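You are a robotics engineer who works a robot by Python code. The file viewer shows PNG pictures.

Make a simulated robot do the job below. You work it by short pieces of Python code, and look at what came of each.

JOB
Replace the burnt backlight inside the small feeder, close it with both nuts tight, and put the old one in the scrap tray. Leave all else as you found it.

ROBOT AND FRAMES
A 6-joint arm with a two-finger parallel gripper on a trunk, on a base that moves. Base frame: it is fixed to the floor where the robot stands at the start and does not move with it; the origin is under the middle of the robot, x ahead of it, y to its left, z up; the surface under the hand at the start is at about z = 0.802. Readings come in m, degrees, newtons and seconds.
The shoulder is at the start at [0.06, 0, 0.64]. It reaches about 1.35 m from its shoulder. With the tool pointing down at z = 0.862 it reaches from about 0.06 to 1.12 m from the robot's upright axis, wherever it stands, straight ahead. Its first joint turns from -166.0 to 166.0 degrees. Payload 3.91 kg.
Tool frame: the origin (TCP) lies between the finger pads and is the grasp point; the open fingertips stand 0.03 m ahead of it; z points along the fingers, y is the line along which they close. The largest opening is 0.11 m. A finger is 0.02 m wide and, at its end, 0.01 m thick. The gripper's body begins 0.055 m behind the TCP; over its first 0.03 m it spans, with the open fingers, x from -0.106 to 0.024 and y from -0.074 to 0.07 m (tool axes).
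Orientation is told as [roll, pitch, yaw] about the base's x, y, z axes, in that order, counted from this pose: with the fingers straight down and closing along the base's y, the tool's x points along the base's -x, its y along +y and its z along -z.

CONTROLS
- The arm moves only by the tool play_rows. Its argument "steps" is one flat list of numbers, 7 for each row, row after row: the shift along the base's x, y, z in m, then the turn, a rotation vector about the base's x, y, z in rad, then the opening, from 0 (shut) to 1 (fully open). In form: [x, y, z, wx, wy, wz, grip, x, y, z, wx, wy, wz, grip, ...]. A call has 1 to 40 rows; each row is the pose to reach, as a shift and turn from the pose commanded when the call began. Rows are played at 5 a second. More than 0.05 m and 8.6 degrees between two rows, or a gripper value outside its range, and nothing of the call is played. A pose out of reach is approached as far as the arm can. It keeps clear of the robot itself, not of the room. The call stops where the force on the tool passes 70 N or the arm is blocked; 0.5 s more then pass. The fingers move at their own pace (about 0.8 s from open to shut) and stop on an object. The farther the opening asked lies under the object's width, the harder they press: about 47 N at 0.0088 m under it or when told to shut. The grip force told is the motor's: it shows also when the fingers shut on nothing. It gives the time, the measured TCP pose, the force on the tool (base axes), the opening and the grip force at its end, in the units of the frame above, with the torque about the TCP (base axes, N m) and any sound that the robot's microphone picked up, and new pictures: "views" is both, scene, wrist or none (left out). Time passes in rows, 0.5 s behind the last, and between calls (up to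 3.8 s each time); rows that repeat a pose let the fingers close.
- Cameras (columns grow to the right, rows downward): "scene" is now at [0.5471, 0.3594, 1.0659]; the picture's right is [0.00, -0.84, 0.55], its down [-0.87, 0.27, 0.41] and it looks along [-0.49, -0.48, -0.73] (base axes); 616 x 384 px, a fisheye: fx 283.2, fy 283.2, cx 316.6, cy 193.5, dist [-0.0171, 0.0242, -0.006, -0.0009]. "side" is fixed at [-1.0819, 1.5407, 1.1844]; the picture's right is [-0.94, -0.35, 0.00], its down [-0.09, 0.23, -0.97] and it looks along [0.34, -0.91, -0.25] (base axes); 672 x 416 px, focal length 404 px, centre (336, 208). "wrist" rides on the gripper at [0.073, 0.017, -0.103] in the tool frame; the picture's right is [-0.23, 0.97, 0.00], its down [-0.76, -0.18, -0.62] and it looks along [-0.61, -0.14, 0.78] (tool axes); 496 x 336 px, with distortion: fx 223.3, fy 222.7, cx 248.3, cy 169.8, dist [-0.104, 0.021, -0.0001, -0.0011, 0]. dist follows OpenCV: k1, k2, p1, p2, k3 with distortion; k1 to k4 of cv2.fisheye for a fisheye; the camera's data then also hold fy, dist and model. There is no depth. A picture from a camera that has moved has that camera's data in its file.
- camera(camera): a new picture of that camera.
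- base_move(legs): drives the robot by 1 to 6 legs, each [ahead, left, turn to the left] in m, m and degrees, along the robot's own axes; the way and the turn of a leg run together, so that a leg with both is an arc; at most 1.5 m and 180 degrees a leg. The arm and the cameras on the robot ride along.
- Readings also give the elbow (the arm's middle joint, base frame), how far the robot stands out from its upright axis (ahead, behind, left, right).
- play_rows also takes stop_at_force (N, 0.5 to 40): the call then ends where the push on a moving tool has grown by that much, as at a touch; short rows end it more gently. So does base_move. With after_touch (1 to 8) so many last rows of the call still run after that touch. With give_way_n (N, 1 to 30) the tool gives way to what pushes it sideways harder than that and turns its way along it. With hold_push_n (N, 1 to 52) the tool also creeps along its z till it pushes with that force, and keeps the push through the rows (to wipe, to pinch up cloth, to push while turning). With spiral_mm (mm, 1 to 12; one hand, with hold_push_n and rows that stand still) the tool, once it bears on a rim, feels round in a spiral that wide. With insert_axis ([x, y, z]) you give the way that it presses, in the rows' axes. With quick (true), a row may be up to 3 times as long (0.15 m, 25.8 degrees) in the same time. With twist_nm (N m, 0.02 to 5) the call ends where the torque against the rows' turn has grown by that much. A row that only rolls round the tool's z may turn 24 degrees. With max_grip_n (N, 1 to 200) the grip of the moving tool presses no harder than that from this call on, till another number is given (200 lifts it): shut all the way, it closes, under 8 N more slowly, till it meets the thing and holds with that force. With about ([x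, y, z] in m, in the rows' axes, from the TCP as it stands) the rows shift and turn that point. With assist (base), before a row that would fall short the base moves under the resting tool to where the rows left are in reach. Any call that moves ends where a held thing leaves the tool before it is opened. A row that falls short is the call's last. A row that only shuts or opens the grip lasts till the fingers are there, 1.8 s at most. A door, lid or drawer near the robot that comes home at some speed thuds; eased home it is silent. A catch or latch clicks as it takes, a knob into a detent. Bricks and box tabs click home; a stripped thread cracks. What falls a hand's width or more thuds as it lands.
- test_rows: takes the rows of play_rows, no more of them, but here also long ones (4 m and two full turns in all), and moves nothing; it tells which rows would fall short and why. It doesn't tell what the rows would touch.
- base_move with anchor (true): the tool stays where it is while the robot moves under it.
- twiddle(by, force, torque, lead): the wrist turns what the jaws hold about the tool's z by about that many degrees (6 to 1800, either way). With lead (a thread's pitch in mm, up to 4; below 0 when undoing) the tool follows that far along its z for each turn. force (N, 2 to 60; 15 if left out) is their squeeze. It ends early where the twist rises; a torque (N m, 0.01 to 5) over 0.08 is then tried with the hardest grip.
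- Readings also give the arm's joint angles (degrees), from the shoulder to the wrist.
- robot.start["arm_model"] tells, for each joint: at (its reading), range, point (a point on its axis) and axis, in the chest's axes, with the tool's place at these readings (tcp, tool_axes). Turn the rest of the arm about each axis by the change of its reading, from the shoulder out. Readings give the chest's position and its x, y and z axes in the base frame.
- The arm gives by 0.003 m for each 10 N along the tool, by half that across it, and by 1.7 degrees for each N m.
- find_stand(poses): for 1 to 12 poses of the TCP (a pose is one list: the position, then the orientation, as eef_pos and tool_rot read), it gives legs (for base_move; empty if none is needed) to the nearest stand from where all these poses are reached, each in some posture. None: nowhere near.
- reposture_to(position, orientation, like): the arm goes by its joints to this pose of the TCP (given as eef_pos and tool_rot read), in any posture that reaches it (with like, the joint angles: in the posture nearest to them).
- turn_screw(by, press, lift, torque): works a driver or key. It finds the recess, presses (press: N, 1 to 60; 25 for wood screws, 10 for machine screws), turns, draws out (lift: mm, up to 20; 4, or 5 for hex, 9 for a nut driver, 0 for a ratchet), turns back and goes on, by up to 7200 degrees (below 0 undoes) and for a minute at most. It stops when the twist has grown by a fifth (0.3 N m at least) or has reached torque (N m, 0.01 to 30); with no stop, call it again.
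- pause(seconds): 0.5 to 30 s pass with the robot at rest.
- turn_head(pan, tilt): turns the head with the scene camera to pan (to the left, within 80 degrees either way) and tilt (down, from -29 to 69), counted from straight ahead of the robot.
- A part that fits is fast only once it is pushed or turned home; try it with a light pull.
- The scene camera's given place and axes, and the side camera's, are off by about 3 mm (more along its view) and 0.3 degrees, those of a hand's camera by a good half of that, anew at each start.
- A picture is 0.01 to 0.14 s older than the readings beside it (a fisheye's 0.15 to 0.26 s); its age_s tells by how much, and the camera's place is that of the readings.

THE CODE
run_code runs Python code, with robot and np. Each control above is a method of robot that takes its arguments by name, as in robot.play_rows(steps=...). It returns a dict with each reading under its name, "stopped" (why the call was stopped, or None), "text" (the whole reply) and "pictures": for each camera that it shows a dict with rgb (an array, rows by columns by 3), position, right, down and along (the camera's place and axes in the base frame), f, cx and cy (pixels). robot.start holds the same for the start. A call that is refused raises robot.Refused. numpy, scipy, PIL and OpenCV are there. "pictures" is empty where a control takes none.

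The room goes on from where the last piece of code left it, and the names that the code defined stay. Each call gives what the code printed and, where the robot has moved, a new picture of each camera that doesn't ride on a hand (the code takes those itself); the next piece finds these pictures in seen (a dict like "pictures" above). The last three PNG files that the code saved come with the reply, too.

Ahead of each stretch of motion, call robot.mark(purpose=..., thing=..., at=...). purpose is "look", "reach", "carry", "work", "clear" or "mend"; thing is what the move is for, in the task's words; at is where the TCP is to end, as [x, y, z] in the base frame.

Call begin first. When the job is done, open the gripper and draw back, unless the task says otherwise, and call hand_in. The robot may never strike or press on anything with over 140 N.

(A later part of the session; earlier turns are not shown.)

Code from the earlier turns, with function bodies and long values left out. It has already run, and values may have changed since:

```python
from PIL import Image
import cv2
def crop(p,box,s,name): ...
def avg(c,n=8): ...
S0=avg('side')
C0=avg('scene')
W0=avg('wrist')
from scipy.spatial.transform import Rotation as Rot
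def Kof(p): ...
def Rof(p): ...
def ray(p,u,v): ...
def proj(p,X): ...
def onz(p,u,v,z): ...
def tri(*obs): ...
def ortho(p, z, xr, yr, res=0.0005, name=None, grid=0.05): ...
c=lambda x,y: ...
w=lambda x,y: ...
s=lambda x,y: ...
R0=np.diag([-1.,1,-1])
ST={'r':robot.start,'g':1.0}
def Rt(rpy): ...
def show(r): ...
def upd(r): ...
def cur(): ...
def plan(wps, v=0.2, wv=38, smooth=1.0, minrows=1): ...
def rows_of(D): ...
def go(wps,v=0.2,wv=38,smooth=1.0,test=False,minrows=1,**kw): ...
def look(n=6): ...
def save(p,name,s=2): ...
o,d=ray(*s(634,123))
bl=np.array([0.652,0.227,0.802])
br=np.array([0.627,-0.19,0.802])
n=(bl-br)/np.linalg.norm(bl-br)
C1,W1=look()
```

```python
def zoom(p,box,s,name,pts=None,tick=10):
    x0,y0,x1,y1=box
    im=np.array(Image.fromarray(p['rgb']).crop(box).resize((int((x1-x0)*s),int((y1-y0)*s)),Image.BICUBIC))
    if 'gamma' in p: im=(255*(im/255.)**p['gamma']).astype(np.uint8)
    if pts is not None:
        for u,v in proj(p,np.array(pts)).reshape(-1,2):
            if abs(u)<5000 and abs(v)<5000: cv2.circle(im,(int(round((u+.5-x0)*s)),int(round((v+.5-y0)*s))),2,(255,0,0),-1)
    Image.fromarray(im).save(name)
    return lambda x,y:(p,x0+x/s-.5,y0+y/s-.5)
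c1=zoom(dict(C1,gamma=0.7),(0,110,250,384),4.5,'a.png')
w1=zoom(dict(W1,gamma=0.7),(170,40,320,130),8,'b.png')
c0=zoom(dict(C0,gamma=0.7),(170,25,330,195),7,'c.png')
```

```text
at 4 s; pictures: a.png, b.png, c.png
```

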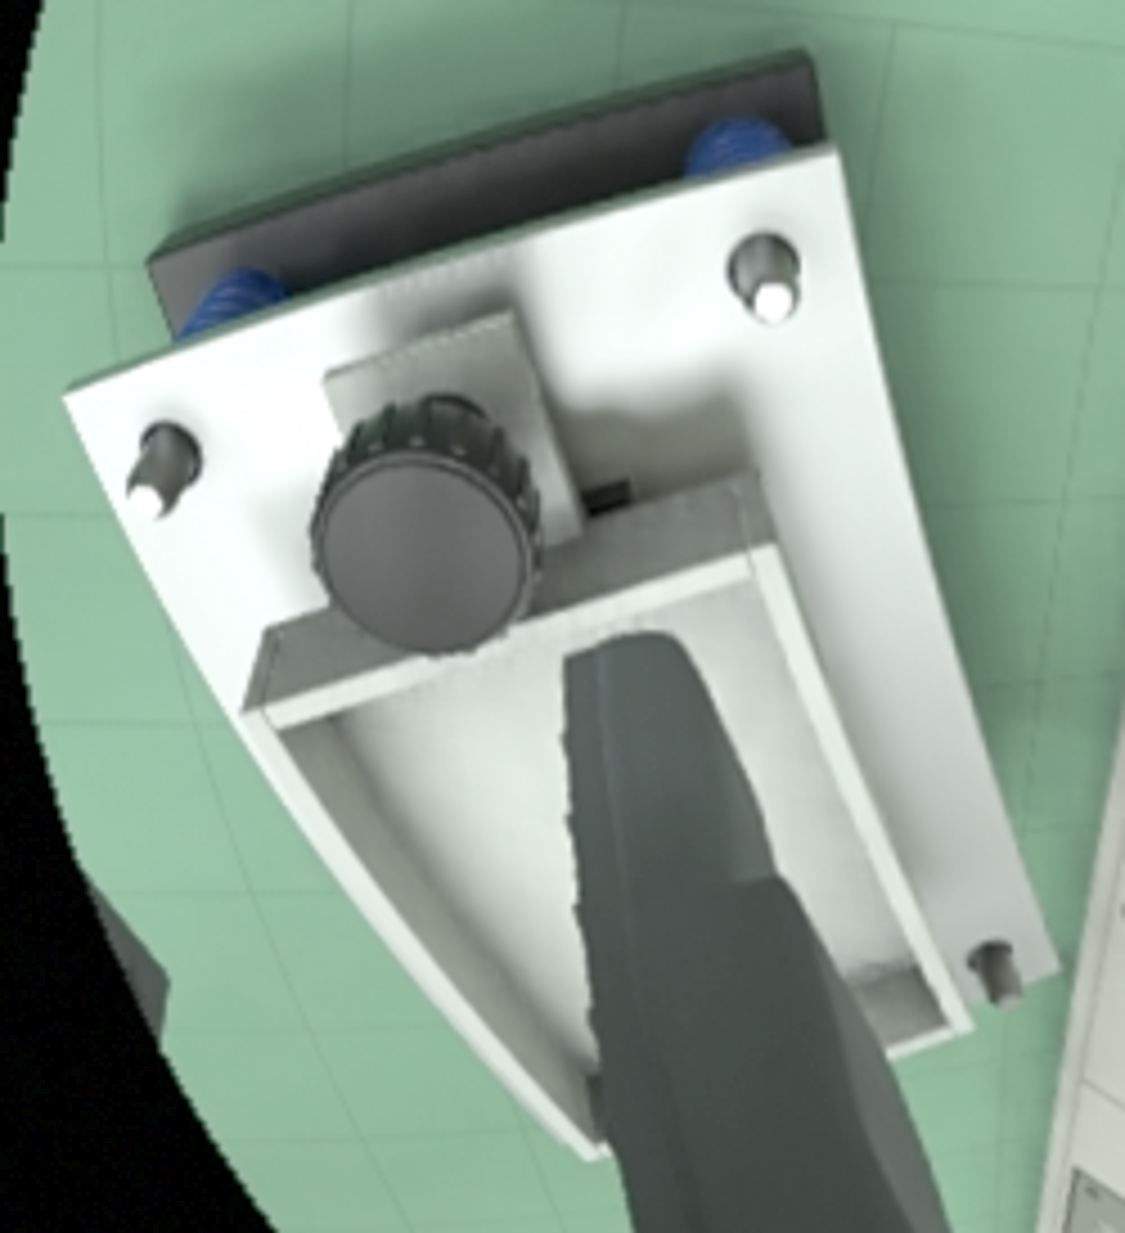

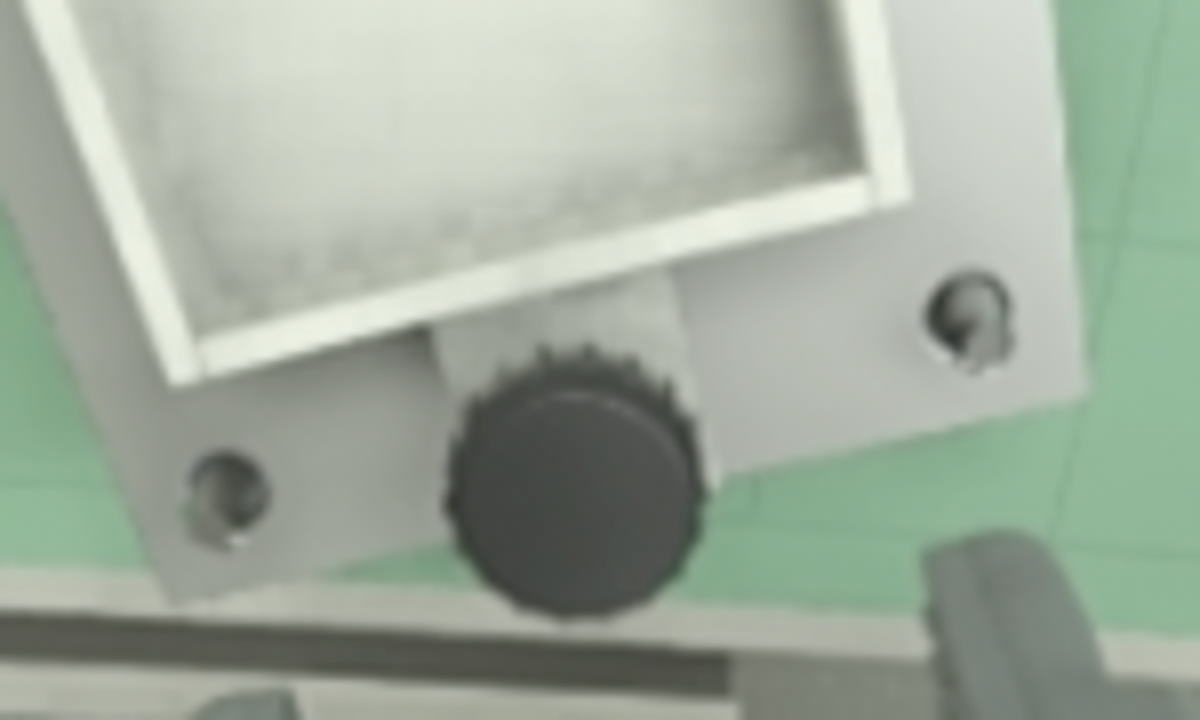

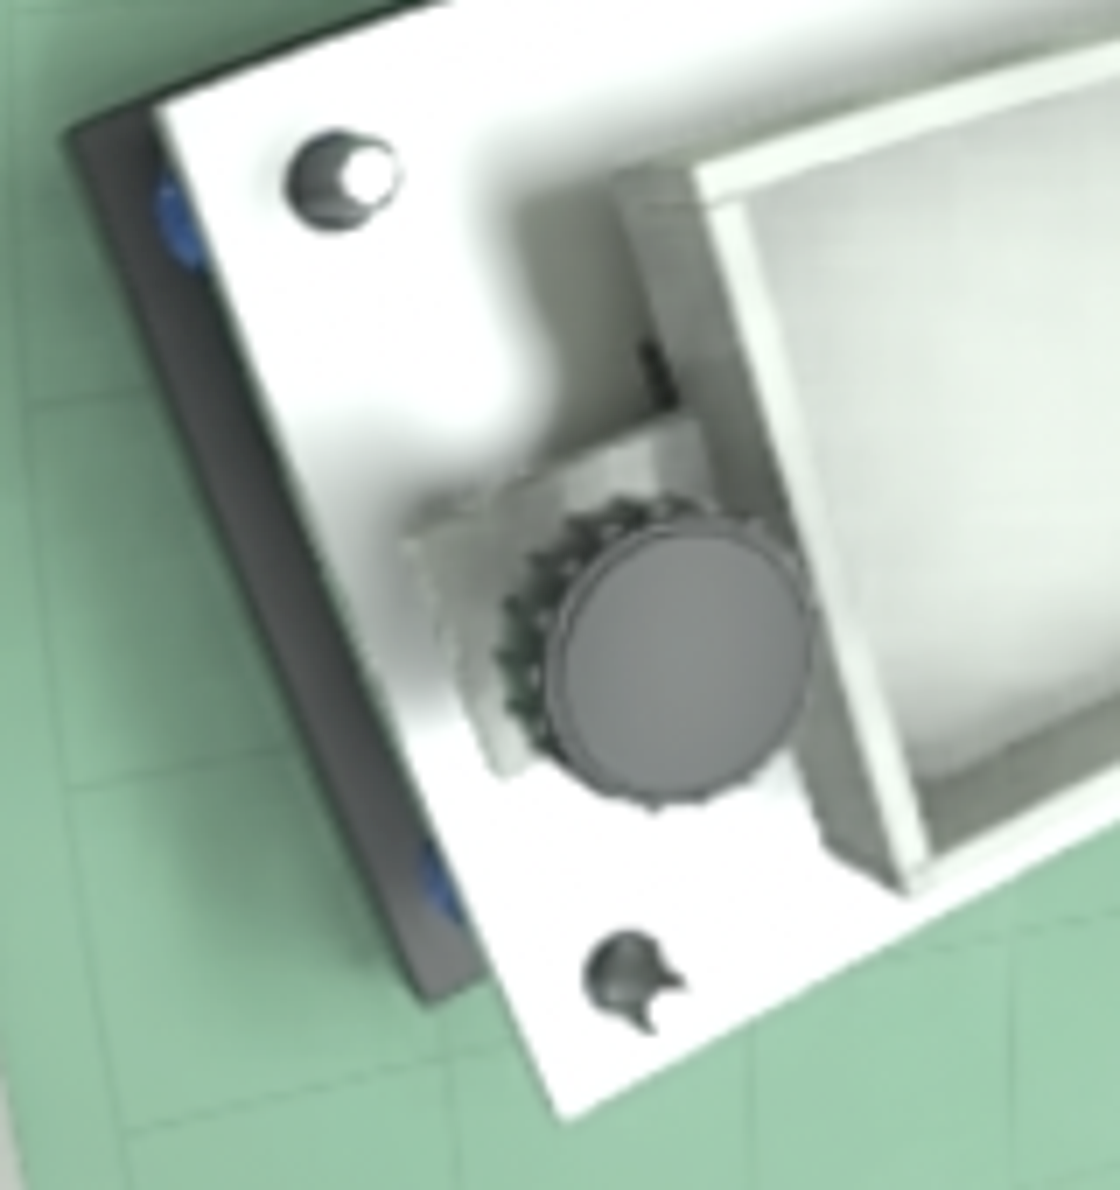

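```python
from scipy.optimize import least_squares
OBS={
'nA':[c0(686,664),w(592,392),c1(422,556),w1(574,504)],
'nB':[c(907,203),w(284,578)],
't1':[c0(908,899),w(456,297),c1(241,712),w1(913,203)],
't2':[c(842,366),w(231,458),c1(590,1162)],
't3':[c(803,66),w(424,616),c1(975,1029)],
't4':[c0(692,166),c1(775,543),w1(171,389)],
'p1':[c0(564,1125),w(545,119),c1(64,399),w1(1089,397)],
'p4':[c0(156,107),w(802,446),c1(838,151),w1(170,606)],
'b1':[c0(424,1008),w(618,64),c1(147,265)],
'b4':[c0(65,134),w(836,372),c1(812,58)],
'post4':[c0(370,175),c1(772,303)],
'post1':[c0(668,1010),c1(146,503)],
'h4':[c0(337,181),c1(764,269),w1(229,491),w(743,438)],
'h1':[c0(625,974),c1(170,457),w1(968,311),w(536,188)],
}
def kind(p): return {'fisheye':0,'radial':1}.get(p.get('model'),2)
CAL=np.zeros((3,6))
def fix(p,cal=None):
    cal=CAL if cal is None else cal
    if p.get('fixed'): return p
    d=cal[kind(p)]; R=Rof(p); U,_,V=np.linalg.svd(R); R=U@V; q=dict(p); q['position']=p['position']+R.T@d[:3]
    R2=Rot.from_rotvec(d[3:]).as_matrix()@R; q['right'],q['down'],q['along']=R2; q['fixed']=True; return q
def T3(*obs): return tri(*[(fix(p),u,v) for p,u,v in obs])
def Z(o,z): return onz(fix(o[0]),o[1],o[2],z).round(4)
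def BA(groups=[['t1','t2','t3','t4'],['nA','nB'],['p1','p4','h1','h4']],extra=None,verbose=True):
    global CAL,PT
    names=list(OBS); X0=np.array([tri(*OBS[n])[0] for n in names])
    sig=np.array([[.002,.002,.003]+[np.radians(.25)]*3,[.0012,.0012,.002]+[np.radians(.18)]*3,[.002,.002,.003]+[np.radians(.25)]*3])
    def res(x):
        cal=x[:18].reshape(3,6); X=dict(zip(names,x[18:].reshape(-1,3))); r=[]
        cache={}
        for n in names:
            for p,u,v in OBS[n]:
                if id(p) not in cache: cache[id(p)]=fix(p,cal)
                r+=list((proj(cache[id(p)],X[n])-[u,v])/0.4)
        r+=list((cal/sig).ravel())
        for g in groups:
            z=np.array([X[n][2] for n in g]); r+=list((z-z.mean())/0.0003)
        if extra: r+=list(extra(cal,X))
        return np.array(r)
    so=least_squares(res,np.r_[np.zeros(18),X0.ravel()],loss='soft_l1',x_scale=0.001)
    CAL=so.x[:18].reshape(3,6); PT=dict(zip(names,so.x[18:].reshape(-1,3)))
    sd=np.sqrt(np.diag(np.linalg.inv(so.jac.T@so.jac)))
    print(CAL[:,:3]*1000,np.degrees(CAL[:,3:]))
    if verbose:
      for i,n in enumerate(names): print(n,PT[n],(sd[18+3*i:21+3*i]*1000).round(1),[round(float(np.linalg.norm(proj(fix(p),PT[n])-[u,v])),1) for p,u,v in OBS[n]])
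BA()
for a,b in [('t1','t2'),('t4','t3'),('t1','t4'),('t2','t3'),('nA','nB'),('p1','p4')]:
    d=PT[b]-PT[a]; print(a,b,np.linalg.norm(d).round(4),np.degrees(np.arctan2(d[1],d[0])).round(2))
print('tray centre',np.mean([PT[k] for k in ['t1','t2','t3','t4']],0),(PT['nA']+PT['nB'])/2)
def circ(c,r,z=None,n=36):
    a=np.linspace(0,2*np.pi,n,endpoint=False); return np.stack([c[0]+r*np.cos(a),c[1]+r*np.sin(a),np.full(n,c[2] if z is None else z)],1)
pts=np.r_[circ(PT['nA'],0.012),circ(PT['nA'],0.013,PT['nA'][2]-0.012)]
zoom(dict(fix(C1),gamma=0.6),(50,170,150,270),9,'a.png',pts)
zoom(dict(fix(W0),gamma=0.6),(40,90,190,210),8,'b.png',np.r_[pts,pts-PT['nA']+PT['nB']])
zoom(dict(fix(C0),gamma=0.6),(380,25,450,95),13,'c.png',pts-PT['nA']+PT['nB']);
```

```text
[[ 1.3651 -3.3512 -1.8124]
 [-0.5225  0.268   1.3735]
 [ 0.     -0.      0.    ]] [[ 0.3065 -0.1945 -0.5812]
 [ 0.7436 -0.102   0.0558]
 [ 0.      0.      0.    ]]
nA [0.508  0.2912 0.9106] [0.4 0.8 2.4] [0.2, 1.8, 0.0, 0.5]
nB [0.5468 0.1488 0.9105] [0.9 2.4 2.4] [0.4, 1.3]
t1 [0.4752 0.2632 0.8997] [0.8 1.1 2.5] [1.1, 0.6, 0.3, 0.5]
t2 [0.5031 0.1577 0.9002] [0.9 2.3 2.5] [0.9, 0.3, 0.2]
t3 [0.579  0.1777 0.9002] [0.8 2.1 2.5] [0.6, 0.2, 0.2]
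t4 [0.5514 0.2837 0.9003] [0.4 0.8 2.4] [0.2, 0.3, 0.8]
p1 [0.4445 0.2927 0.8676] [1.2 0.8 2.9] [0.4, 0.2, 0.4, 0.1]
p4 [0.5631 0.3247 0.8677] [0.4 0.5 2.9] [0.5, 1.3, 0.4, 0.9]
b1 [0.4414 0.2949 0.8175] [1.3 1.1 3.9] [0.2, 1.7, 1.1]
b4 [0.565  0.3276 0.8149] [0.7 0.7 4.6] [0.3, 0.7, 0.7]
post4 [0.5535 0.3075 0.8804] [0.4 1.  3.6] [0.1, 0.1]
post1 [0.4622 0.2843 0.8825] [1.8 1.9 4.3] [0.3, 0.3]
h4 [0.5535 0.3077 0.8679] [0.3 0.7 2.9] [0.1, 0.2, 1.2, 1.6]
h1 [0.4611 0.2831 0.8677] [1.  0.9 2.9] [0.3, 0.3, 0.3, 2.0]
t1 t2 0.1091 -75.17
t4 t3 0.1095 -75.43
t1 t4 0.079 15.07
t2 t3 0.0785 14.77
nA nB 0.1476 -74.74
p1 p4 0.1228 15.11
tray centre [0.5272 0.2206 0.9001] [0.5274 0.22   0.9105]
at 4 s; pictures: a.png, b.png, c.png
```

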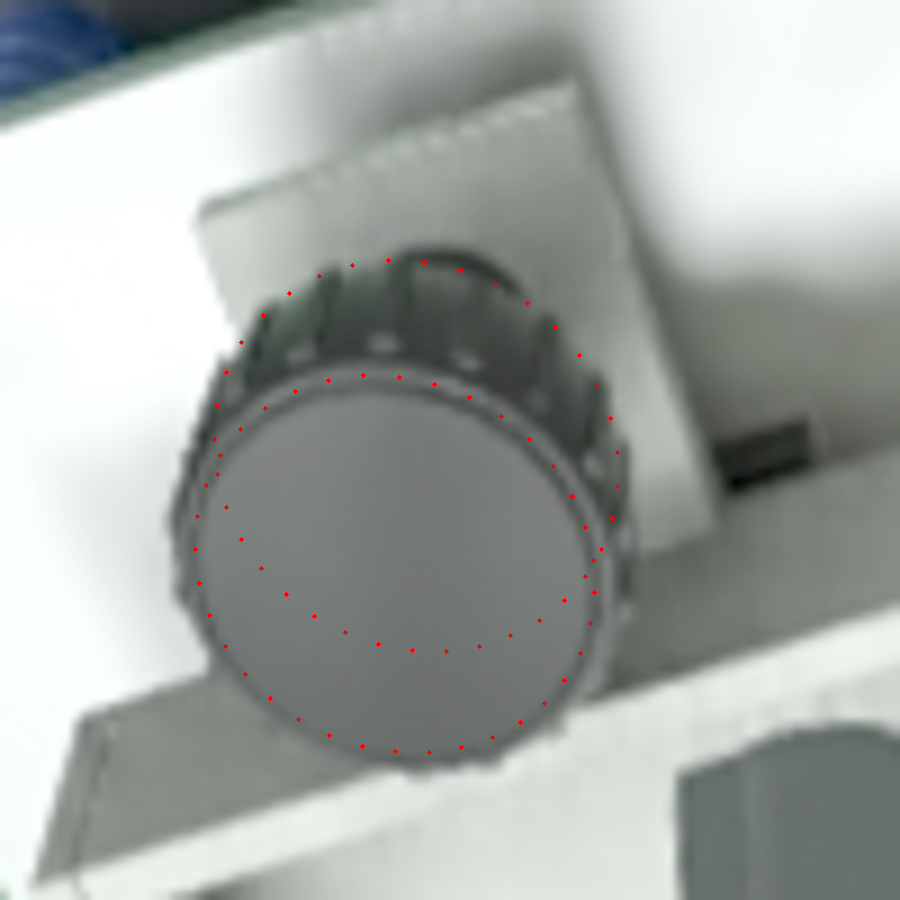

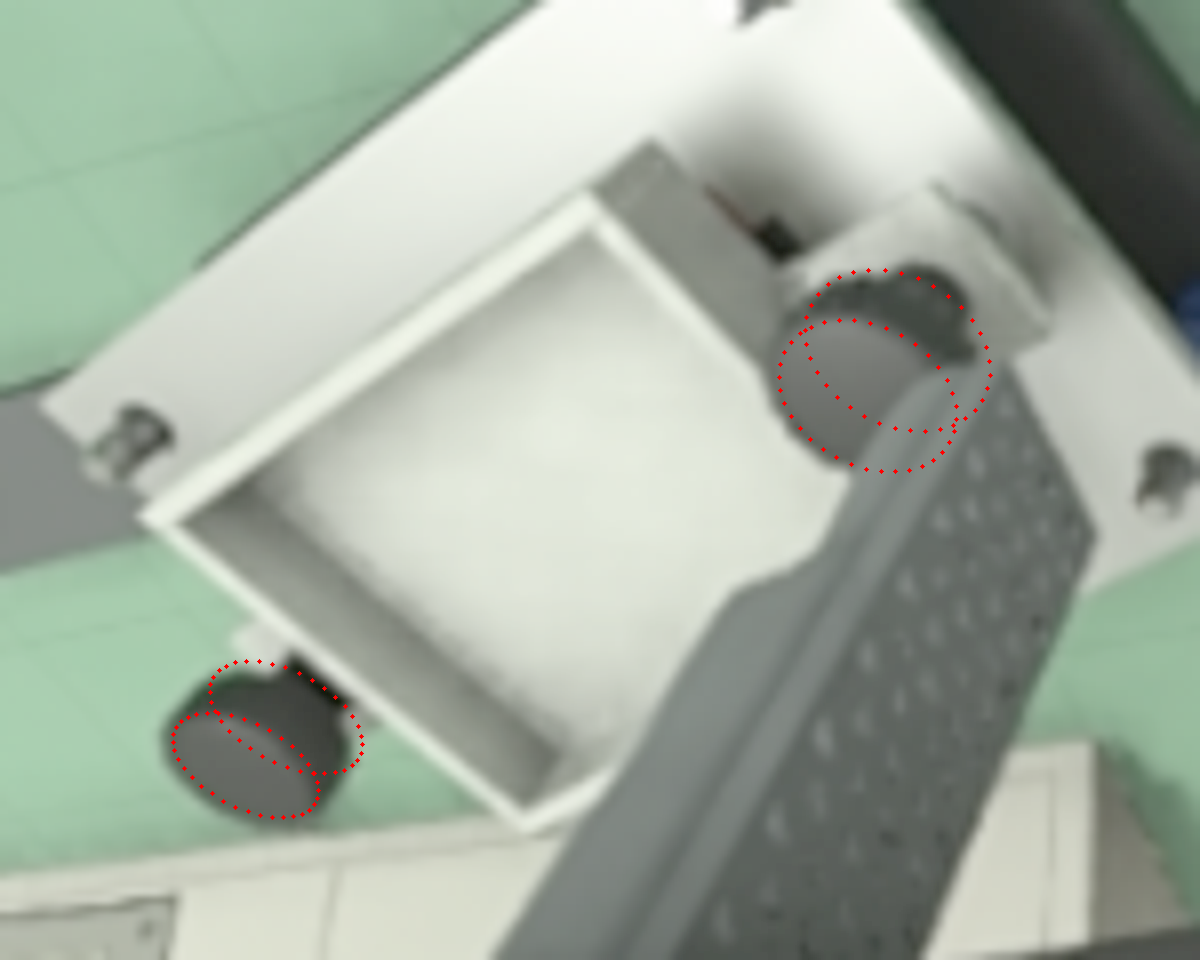

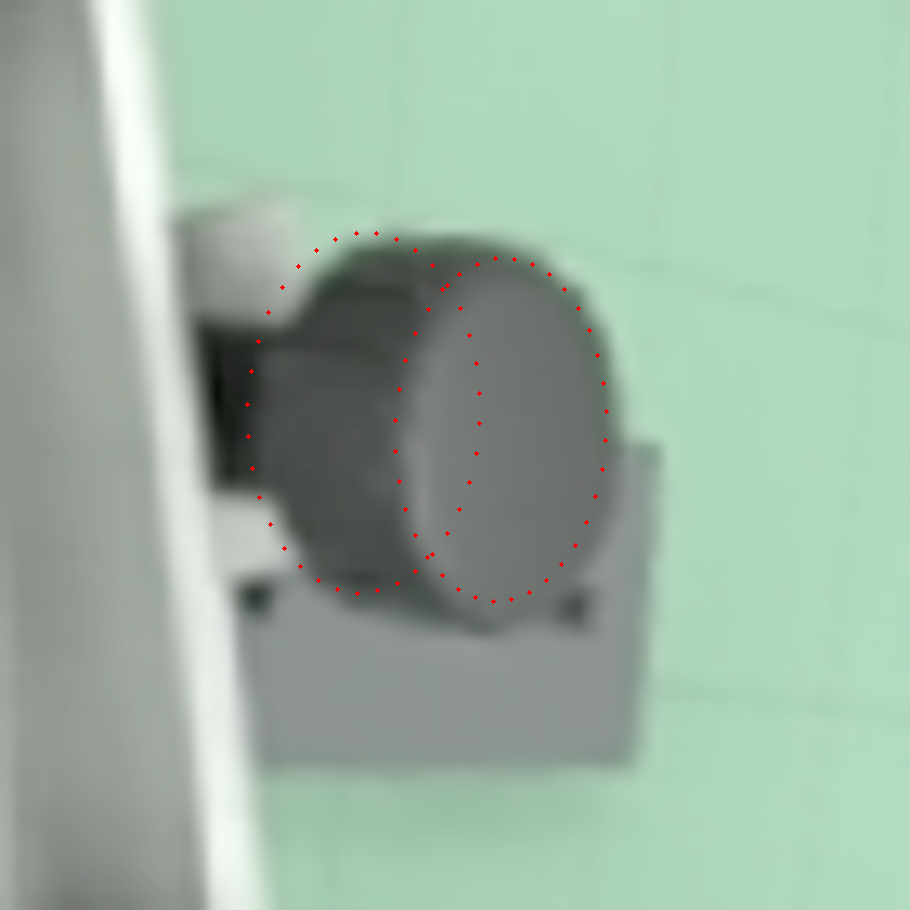

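```python
go([([0.507,0.2912,0.935],105,0.04)],v=0.08)
C2,W2=look()
def toolpt(r,pts): return np.array(r['eef_pos'])+(Rt(r['tool_rot']).as_matrix()@R0@np.array(pts).T).T
def tips(r):
    o=r['opening']/2; return toolpt(r,[[x,sy*y,0.03] for x in(-.01,.01) for sy in (-1,1) for y in (o,o+.01)])
r2=ST['r']
pts=np.r_[circ(PT['nA'],0.012),tips(r2),[PT[k] for k in ['t1','t2','t3','t4','p1','p4']]]
c2=zoom(dict(fix(C2),gamma=0.6),(0,110,300,384),4,'a.png',pts)
w2=zoom(dict(fix(W2),gamma=0.6),(130,10,350,200),6,'b.png',pts)
```

```text
{'stopped': None, 'clock': 5.7, 'eef_pos': [0.5065, 0.29, 0.9356], 'tool_rot': [-0.1, 0.0, 105.0], 'force': [-0.5, 0.0, 0.0], 'torque': [-0.01, 0.0, 0.0], 'opening': 0.04, 'grasp_force': 0.1, 'joint angles': [-33.2, -5.6, 0.0, 110.0, -0.1, 75.3, -71.8]}
["joints allow a turn about the tool's z of: [240.0, -100.0]"]
at 6 s; pictures: scene, side, a.png, b.png
```

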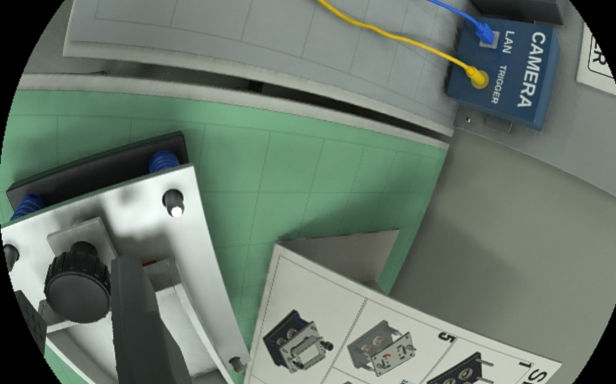

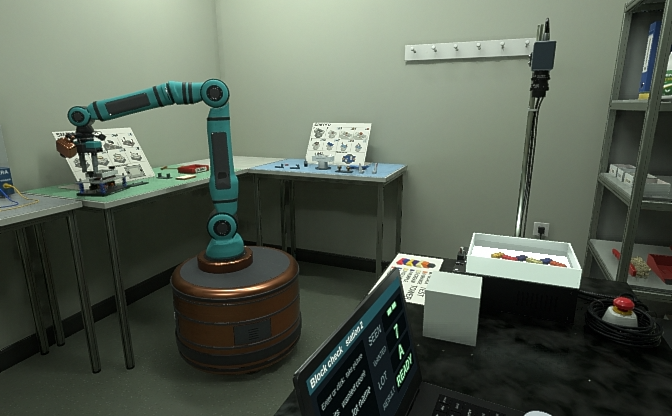

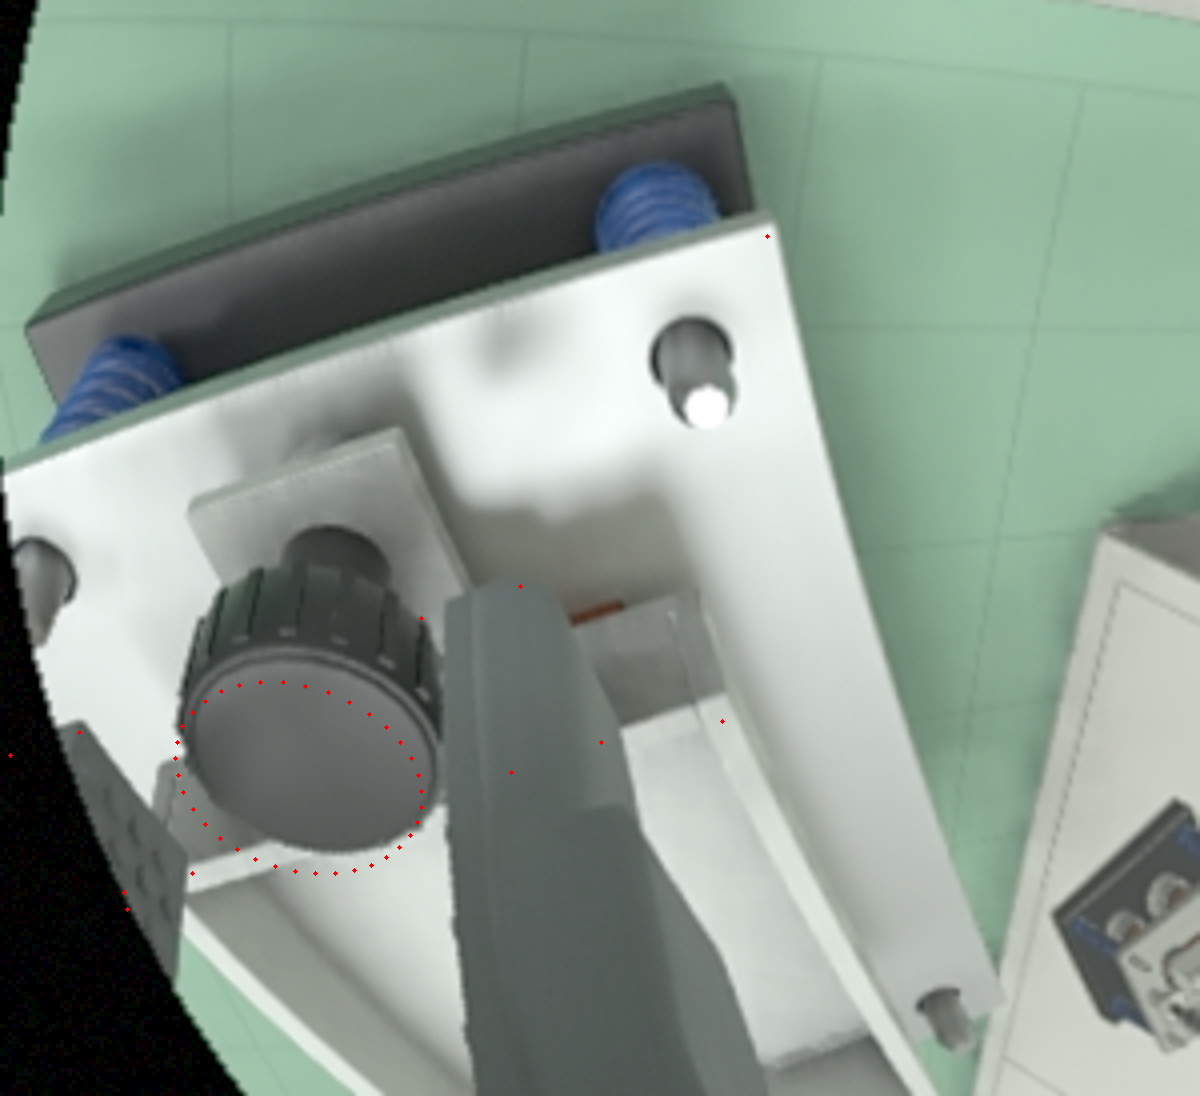

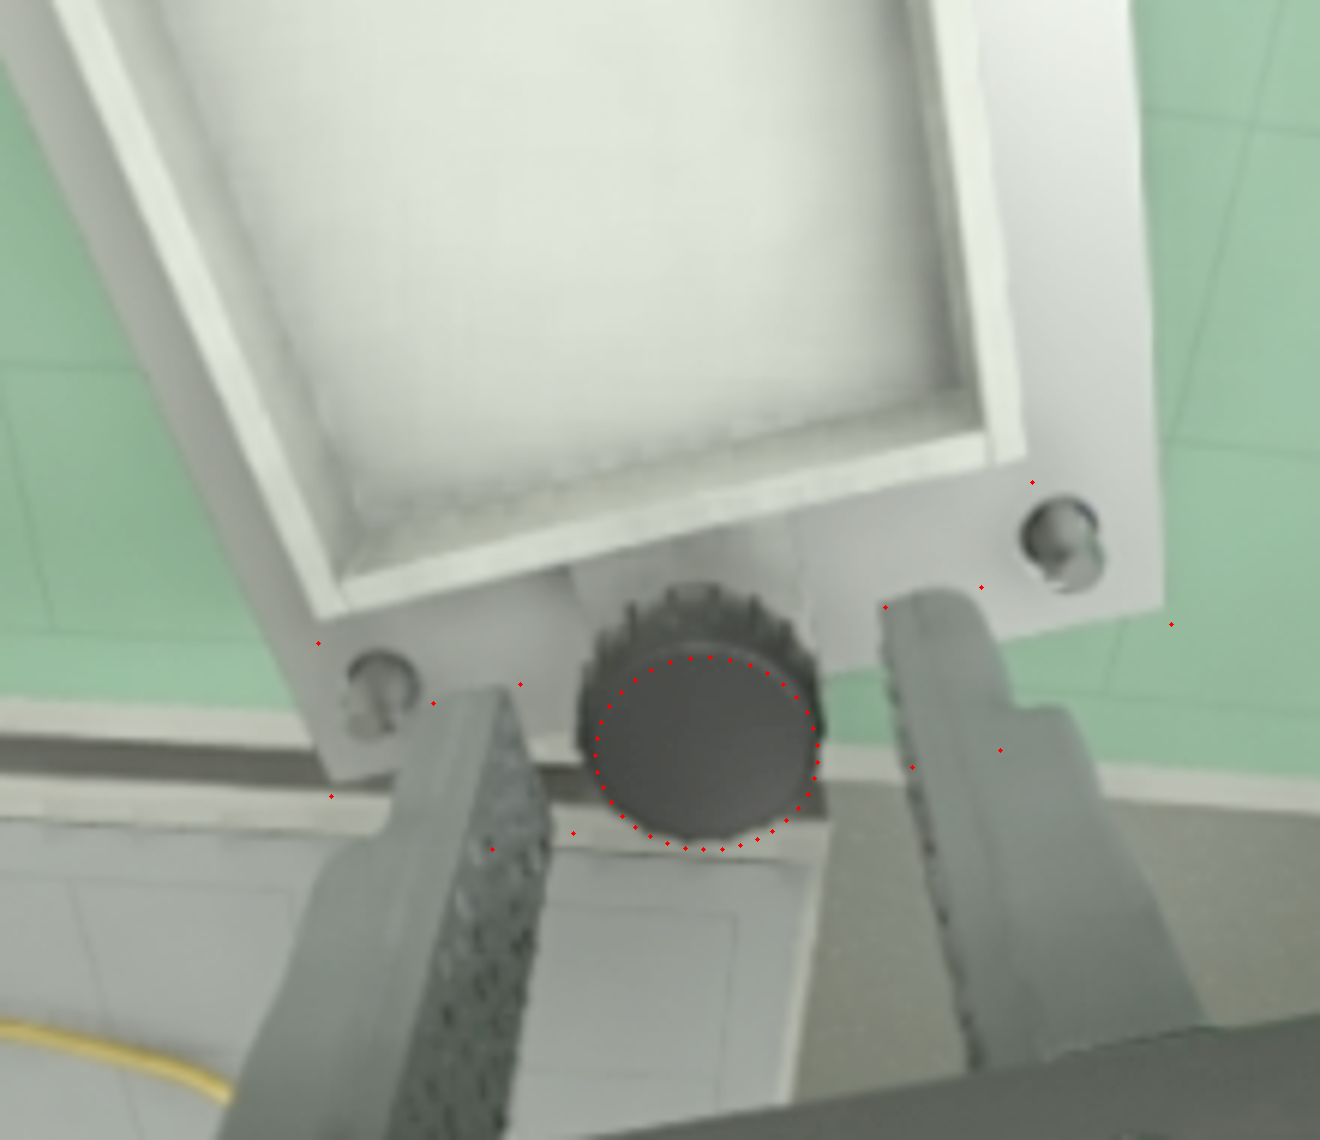

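```python
POSES=[]
def reg(C,W,r):
    C['pid']=W['pid']=len(POSES); POSES.append(r)
reg(C0,W0,robot.start); reg(C1,W1,{'eef_pos':[0.5034,0.292,0.9854],'tool_rot':[.5,-.2,105]}); reg(C2,W2,r2)
ALL=[C0,W0,C1,W1,C2,W2,S0]
def raw(p):
    for q in ALL:
        if q['rgb'] is p['rgb']: return q
    raise Exception('unregistered')
def add(n,*obs): OBS.setdefault(n,[]).extend(obs)
add('nA',c2(310,754),w2(702,746))
add('t1',w2(1028,457)); add('t4',w2(318,619),c2(724,694))
add('p1',w2(1164,606)); add('p4',w2(331,783),c2(775,222))
add('b1',c2(24,328)); add('b4',c2(734,98)); add('post4',c2(707,406)); add('h4',c2(692,356),w2(382,684)); add('h1',w2(1060,534))
OBS['nA']=[o for o in OBS['nA'] if o[0]['rgb'] is not W0['rgb']]
add('p3',c1(1060,971),c2(1004,999))
add('ear1',c1(322,381),c2(187,511)); add('ear2',c1(512,317),c2(400,436))
f2=lambda p,x,y,s=2:(p,x/s-.5,y/s-.5)
add('sheetBL',f2(C1,519,439),c2(1100,535),f2(W1,276,36,2.5),w(706,571))
add('matc',f2(C0,371,481),f2(W1,858,303,2.5))
add('greyc',f2(C0,283,294),f2(C1,167,119),f2(W1,654,320,2.5),f2(W0,443,129))
add('pp1',c(941,293),w(78,424)); add('pp2',c(946,208),w(139,490))
for n in OBS: OBS[n]=[(raw(p),u,v) for p,u,v in OBS[n]]
DP=np.zeros((0,6))
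def fix(p,cal=None,dp=None):
    cal=CAL if cal is None else cal; dp=DP if dp is None else dp
    if p.get('fixed'): p=dict(raw(p),**({'gamma':p['gamma']} if 'gamma' in p else {}))
    d=cal[kind(p)]; R=Rof(p); U,_,V=np.linalg.svd(R); R=U@V; q=dict(p); pos=p['position']+R.T@d[:3]
    R2=Rot.from_rotvec(d[3:]).as_matrix()@R
    i=p.get('pid')
    if i is not None and i<len(dp):
        t=np.array(POSES[i]['eef_pos']); Q=Rot.from_rotvec(dp[i,3:]).as_matrix(); pos=t+dp[i,:3]+Q@(pos-t); R2=R2@Q.T
    q['position']=pos; q['right'],q['down'],q['along']=R2; q['fixed']=True; return q
GROUPS=[['t1','t2','t3','t4'],['nA','nB'],['p1','p4','p3','h1','h4'],['b1','b4'],['post1','post4'],['ear1','ear2'],['pp1','pp2']]
def BA(extra=None,verbose=True,only=None):
    global CAL,PT,DP
    names=[n for n in OBS if len(OBS[n])>1]; X0=np.array([T3(*OBS[n])[0] for n in names]); m=len(POSES); o=18+6*m
    sig=np.array([[.002,.002,.003]+[np.radians(.25)]*3,[.0012,.0012,.002]+[np.radians(.2)]*3,[.002,.002,.003]+[np.radians(.25)]*3])
    sp=np.array([.0003]*3+[np.radians(.15)]*3)
    by={}
    for i,n in enumerate(names):
        for p,u,v in OBS[n]:
            p=raw(p); by.setdefault(id(p),[p,[],[]]); by[id(p)][1].append(i); by[id(p)][2].append([u,v])
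    def res(x):
        cal=x[:18].reshape(3,6); dp=x[18:o].reshape(m,6); XX=x[o:].reshape(-1,3); X=dict(zip(names,XX)); r=[]
        for p,ii,uv in by.values(): r+=list(((proj(fix(p,cal,dp),XX[ii])-uv)/0.35).ravel())
        r+=list((cal/sig).ravel())+list((dp/sp).ravel())
        for g in GROUPS:
            z=np.array([X[n][2] for n in g]); r+=list((z-z.mean())/0.0003)
        if extra: r+=list(extra(cal,X))
        return np.array(r)
    so=least_squares(res,np.r_[CAL.ravel(),np.zeros(6*m),X0.ravel()],loss='soft_l1',f_scale=2,x_scale=0.001,max_nfev=30)
    CAL=so.x[:18].reshape(3,6); DP=so.x[18:o].reshape(m,6); PT=dict(zip(names,so.x[o:].reshape(-1,3)))
    sd=np.sqrt(np.diag(np.linalg.inv(so.jac.T@so.jac)))
    print('cost',so.cost,len(so.fun)-len(so.x)); print(np.c_[CAL[:,:3]*1000,np.degrees(CAL[:,3:])].round(2)); print(np.c_[DP[:,:3]*1000,np.degrees(DP[:,3:])].round(2))
    if verbose:
      for i,n in enumerate(names):
        if only is None or n in only: print(n,PT[n],(sd[o+3*i:o+3+3*i]*1000).round(1),[round(float(np.linalg.norm(proj(fix(p),PT[n])-[u,v])),1) for p,u,v in OBS[n]])
BA()
def dist(prs):
  for a,b in prs:
    d=PT[b]-PT[a]; print(a,b,np.linalg.norm(d).round(4),np.degrees(np.arctan2(d[1],d[0])).round(2))
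dist([('t1','t2'),('t4','t3'),('t1','t4'),('t2','t3'),('nA','nB'),('p1','p4')])
print('tray centre',np.mean([PT[k] for k in ['t1','t2','t3','t4']],0),(PT['nA']+PT['nB'])/2)
print('finger tip corner (tool +y, x+)',T3(c2(172,985),w2(880,603)), tips(r2))
```

```text
cost 157.45499403012357 109
[[ 1.36 -3.85 -2.42  0.3  -0.18 -0.35]
 [ 0.22 -1.31 -2.97  0.28 -0.23  0.05]
 [-0.    0.    0.   -0.    0.   -0.  ]]
[[-0.01  0.01  0.21 -0.11 -0.13  0.06]
 [ 0.45 -0.01 -1.65  0.11 -0.04 -0.03]
 [-0.44  0.    0.46 -0.11  0.07 -0.03]]
nA [0.5073 0.2889 0.9048] [0.5 0.7 1.8] [0.4, 0.1, 0.5, 0.2, 0.6]
nB [0.5482 0.1407 0.9046] [0.9 1.9 1.9] [0.5, 1.9]
t1 [0.4729 0.2589 0.8925] [0.7 0.9 1.9] [0.9, 0.7, 0.4, 0.6, 1.2]
t2 [0.5023 0.1488 0.893 ] [0.8 1.8 1.9] [0.8, 0.5, 0.1]
t3 [0.5815 0.1698 0.8929] [0.8 1.6 1.9] [0.4, 0.4, 0.2]
t4 [0.5525 0.2804 0.8929] [0.4 0.7 1.8] [0.4, 0.3, 1.0, 0.4, 0.0]
p1 [0.4408 0.2896 0.859 ] [0.9 0.8 2. ] [0.5, 0.2, 0.3, 0.8, 0.6]
p4 [0.5646 0.3234 0.859 ] [0.5 0.5 2. ] [0.7, 1.6, 0.3, 0.8, 0.1, 0.6]
b1 [0.4375 0.2918 0.8071] [1.  0.9 2.4] [0.5, 1.6, 0.9, 0.3]
b4 [0.5664 0.3269 0.807 ] [0.5 0.6 2.4] [0.4, 1.5, 0.1, 0.5]
post4 [0.5547 0.3055 0.8718] [0.5 0.7 2.2] [0.1, 0.6, 0.5]
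post1 [0.4579 0.2796 0.8718] [1.  1.  2.3] [0.4, 0.3]
h4 [0.5546 0.3058 0.8593] [0.4 0.6 2. ] [0.2, 0.3, 0.9, 1.8, 0.6, 0.2]
h1 [0.458  0.2796 0.8591] [0.8 0.8 2. ] [0.4, 0.3, 0.9, 2.1, 0.6]
p3 [0.6132 0.1396 0.859 ] [1.1 2.2 2. ] [0.6, 0.7]
ear1 [0.4893 0.2965 0.8726] [0.7 0.9 2.3] [0.1, 0.1]
ear2 [0.5179 0.3045 0.8725] [0.5 0.9 2.3] [0.2, 0.2]
sheetBL [0.6557 0.2278 0.8012] [1.2 1.2 2.4] [0.9, 0.4, 0.1, 0.3]
matc [0.3573 0.3571 0.7878] [2.  0.9 3. ] [0.7, 0.9]
greyc [0.477  0.3747 0.7856] [0.8 0.6 2.9] [1.0, 0.8, 0.8, 2.9]
pp1 [ 0.5068 -0.0258  0.8031] [1.5 4.  2.8] [0.7, 0.5]
pp2 [ 0.5458 -0.0263  0.803 ] [1.5 3.9 2.8] [0.2, 0.2]
t1 t2 0.1139 -75.06
t4 t3 0.1143 -75.3
t1 t4 0.0824 15.14
t2 t3 0.0819 14.85
nA nB 0.1538 -74.57
p1 p4 0.1284 15.29
tray centre [0.5273 0.2145 0.8928] [0.5277 0.2148 0.9047]
finger tip corner (tool +y, x+) (array([0.4872, 0.268 , 0.9148]), [0.0029, 0.0029]) [[0.5233 0.3048 0.9056]
 [0.5329 0.3074 0.9057]
 [0.4846 0.2945 0.9056]
 [0.475  0.2919 0.9055]
 [0.5285 0.2855 0.9056]
 [0.5381 0.2881 0.9057]
 [0.4898 0.2752 0.9056]
 [0.4802 0.2726 0.9055]]
at 6 s; pictures: none, as the robot has not moved
```

```python
def enh(im):
    g=im.astype(float).mean(2); h=cv2.GaussianBlur(g,(0,0),1.5)-cv2.GaussianBlur(g,(0,0),8); return np.clip(128+h*18,0,255).astype(np.uint8)
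def cmpo(ps,z,xr,yr,res,name):
    ims=[enh(ortho(fix(p),z,xr,yr,res,grid=0)) for p in ps]
    while len(ims)<3: ims.append(ims[-1])
    Image.fromarray(np.stack(ims,-1)).save(name)
cmpo([C0,W0],0.802,(0.3,0.9),(-0.2,0.6),0.0006,'a.png')
cmpo([C1,W1],0.802,(0.3,0.9),(-0.0,0.6),0.0006,'b.png')
cmpo([W0,W1],0.802,(0.3,0.9),(-0.0,0.6),0.0006,'c.png')
```

```text
at 6 s; pictures: a.png, b.png, c.png
```

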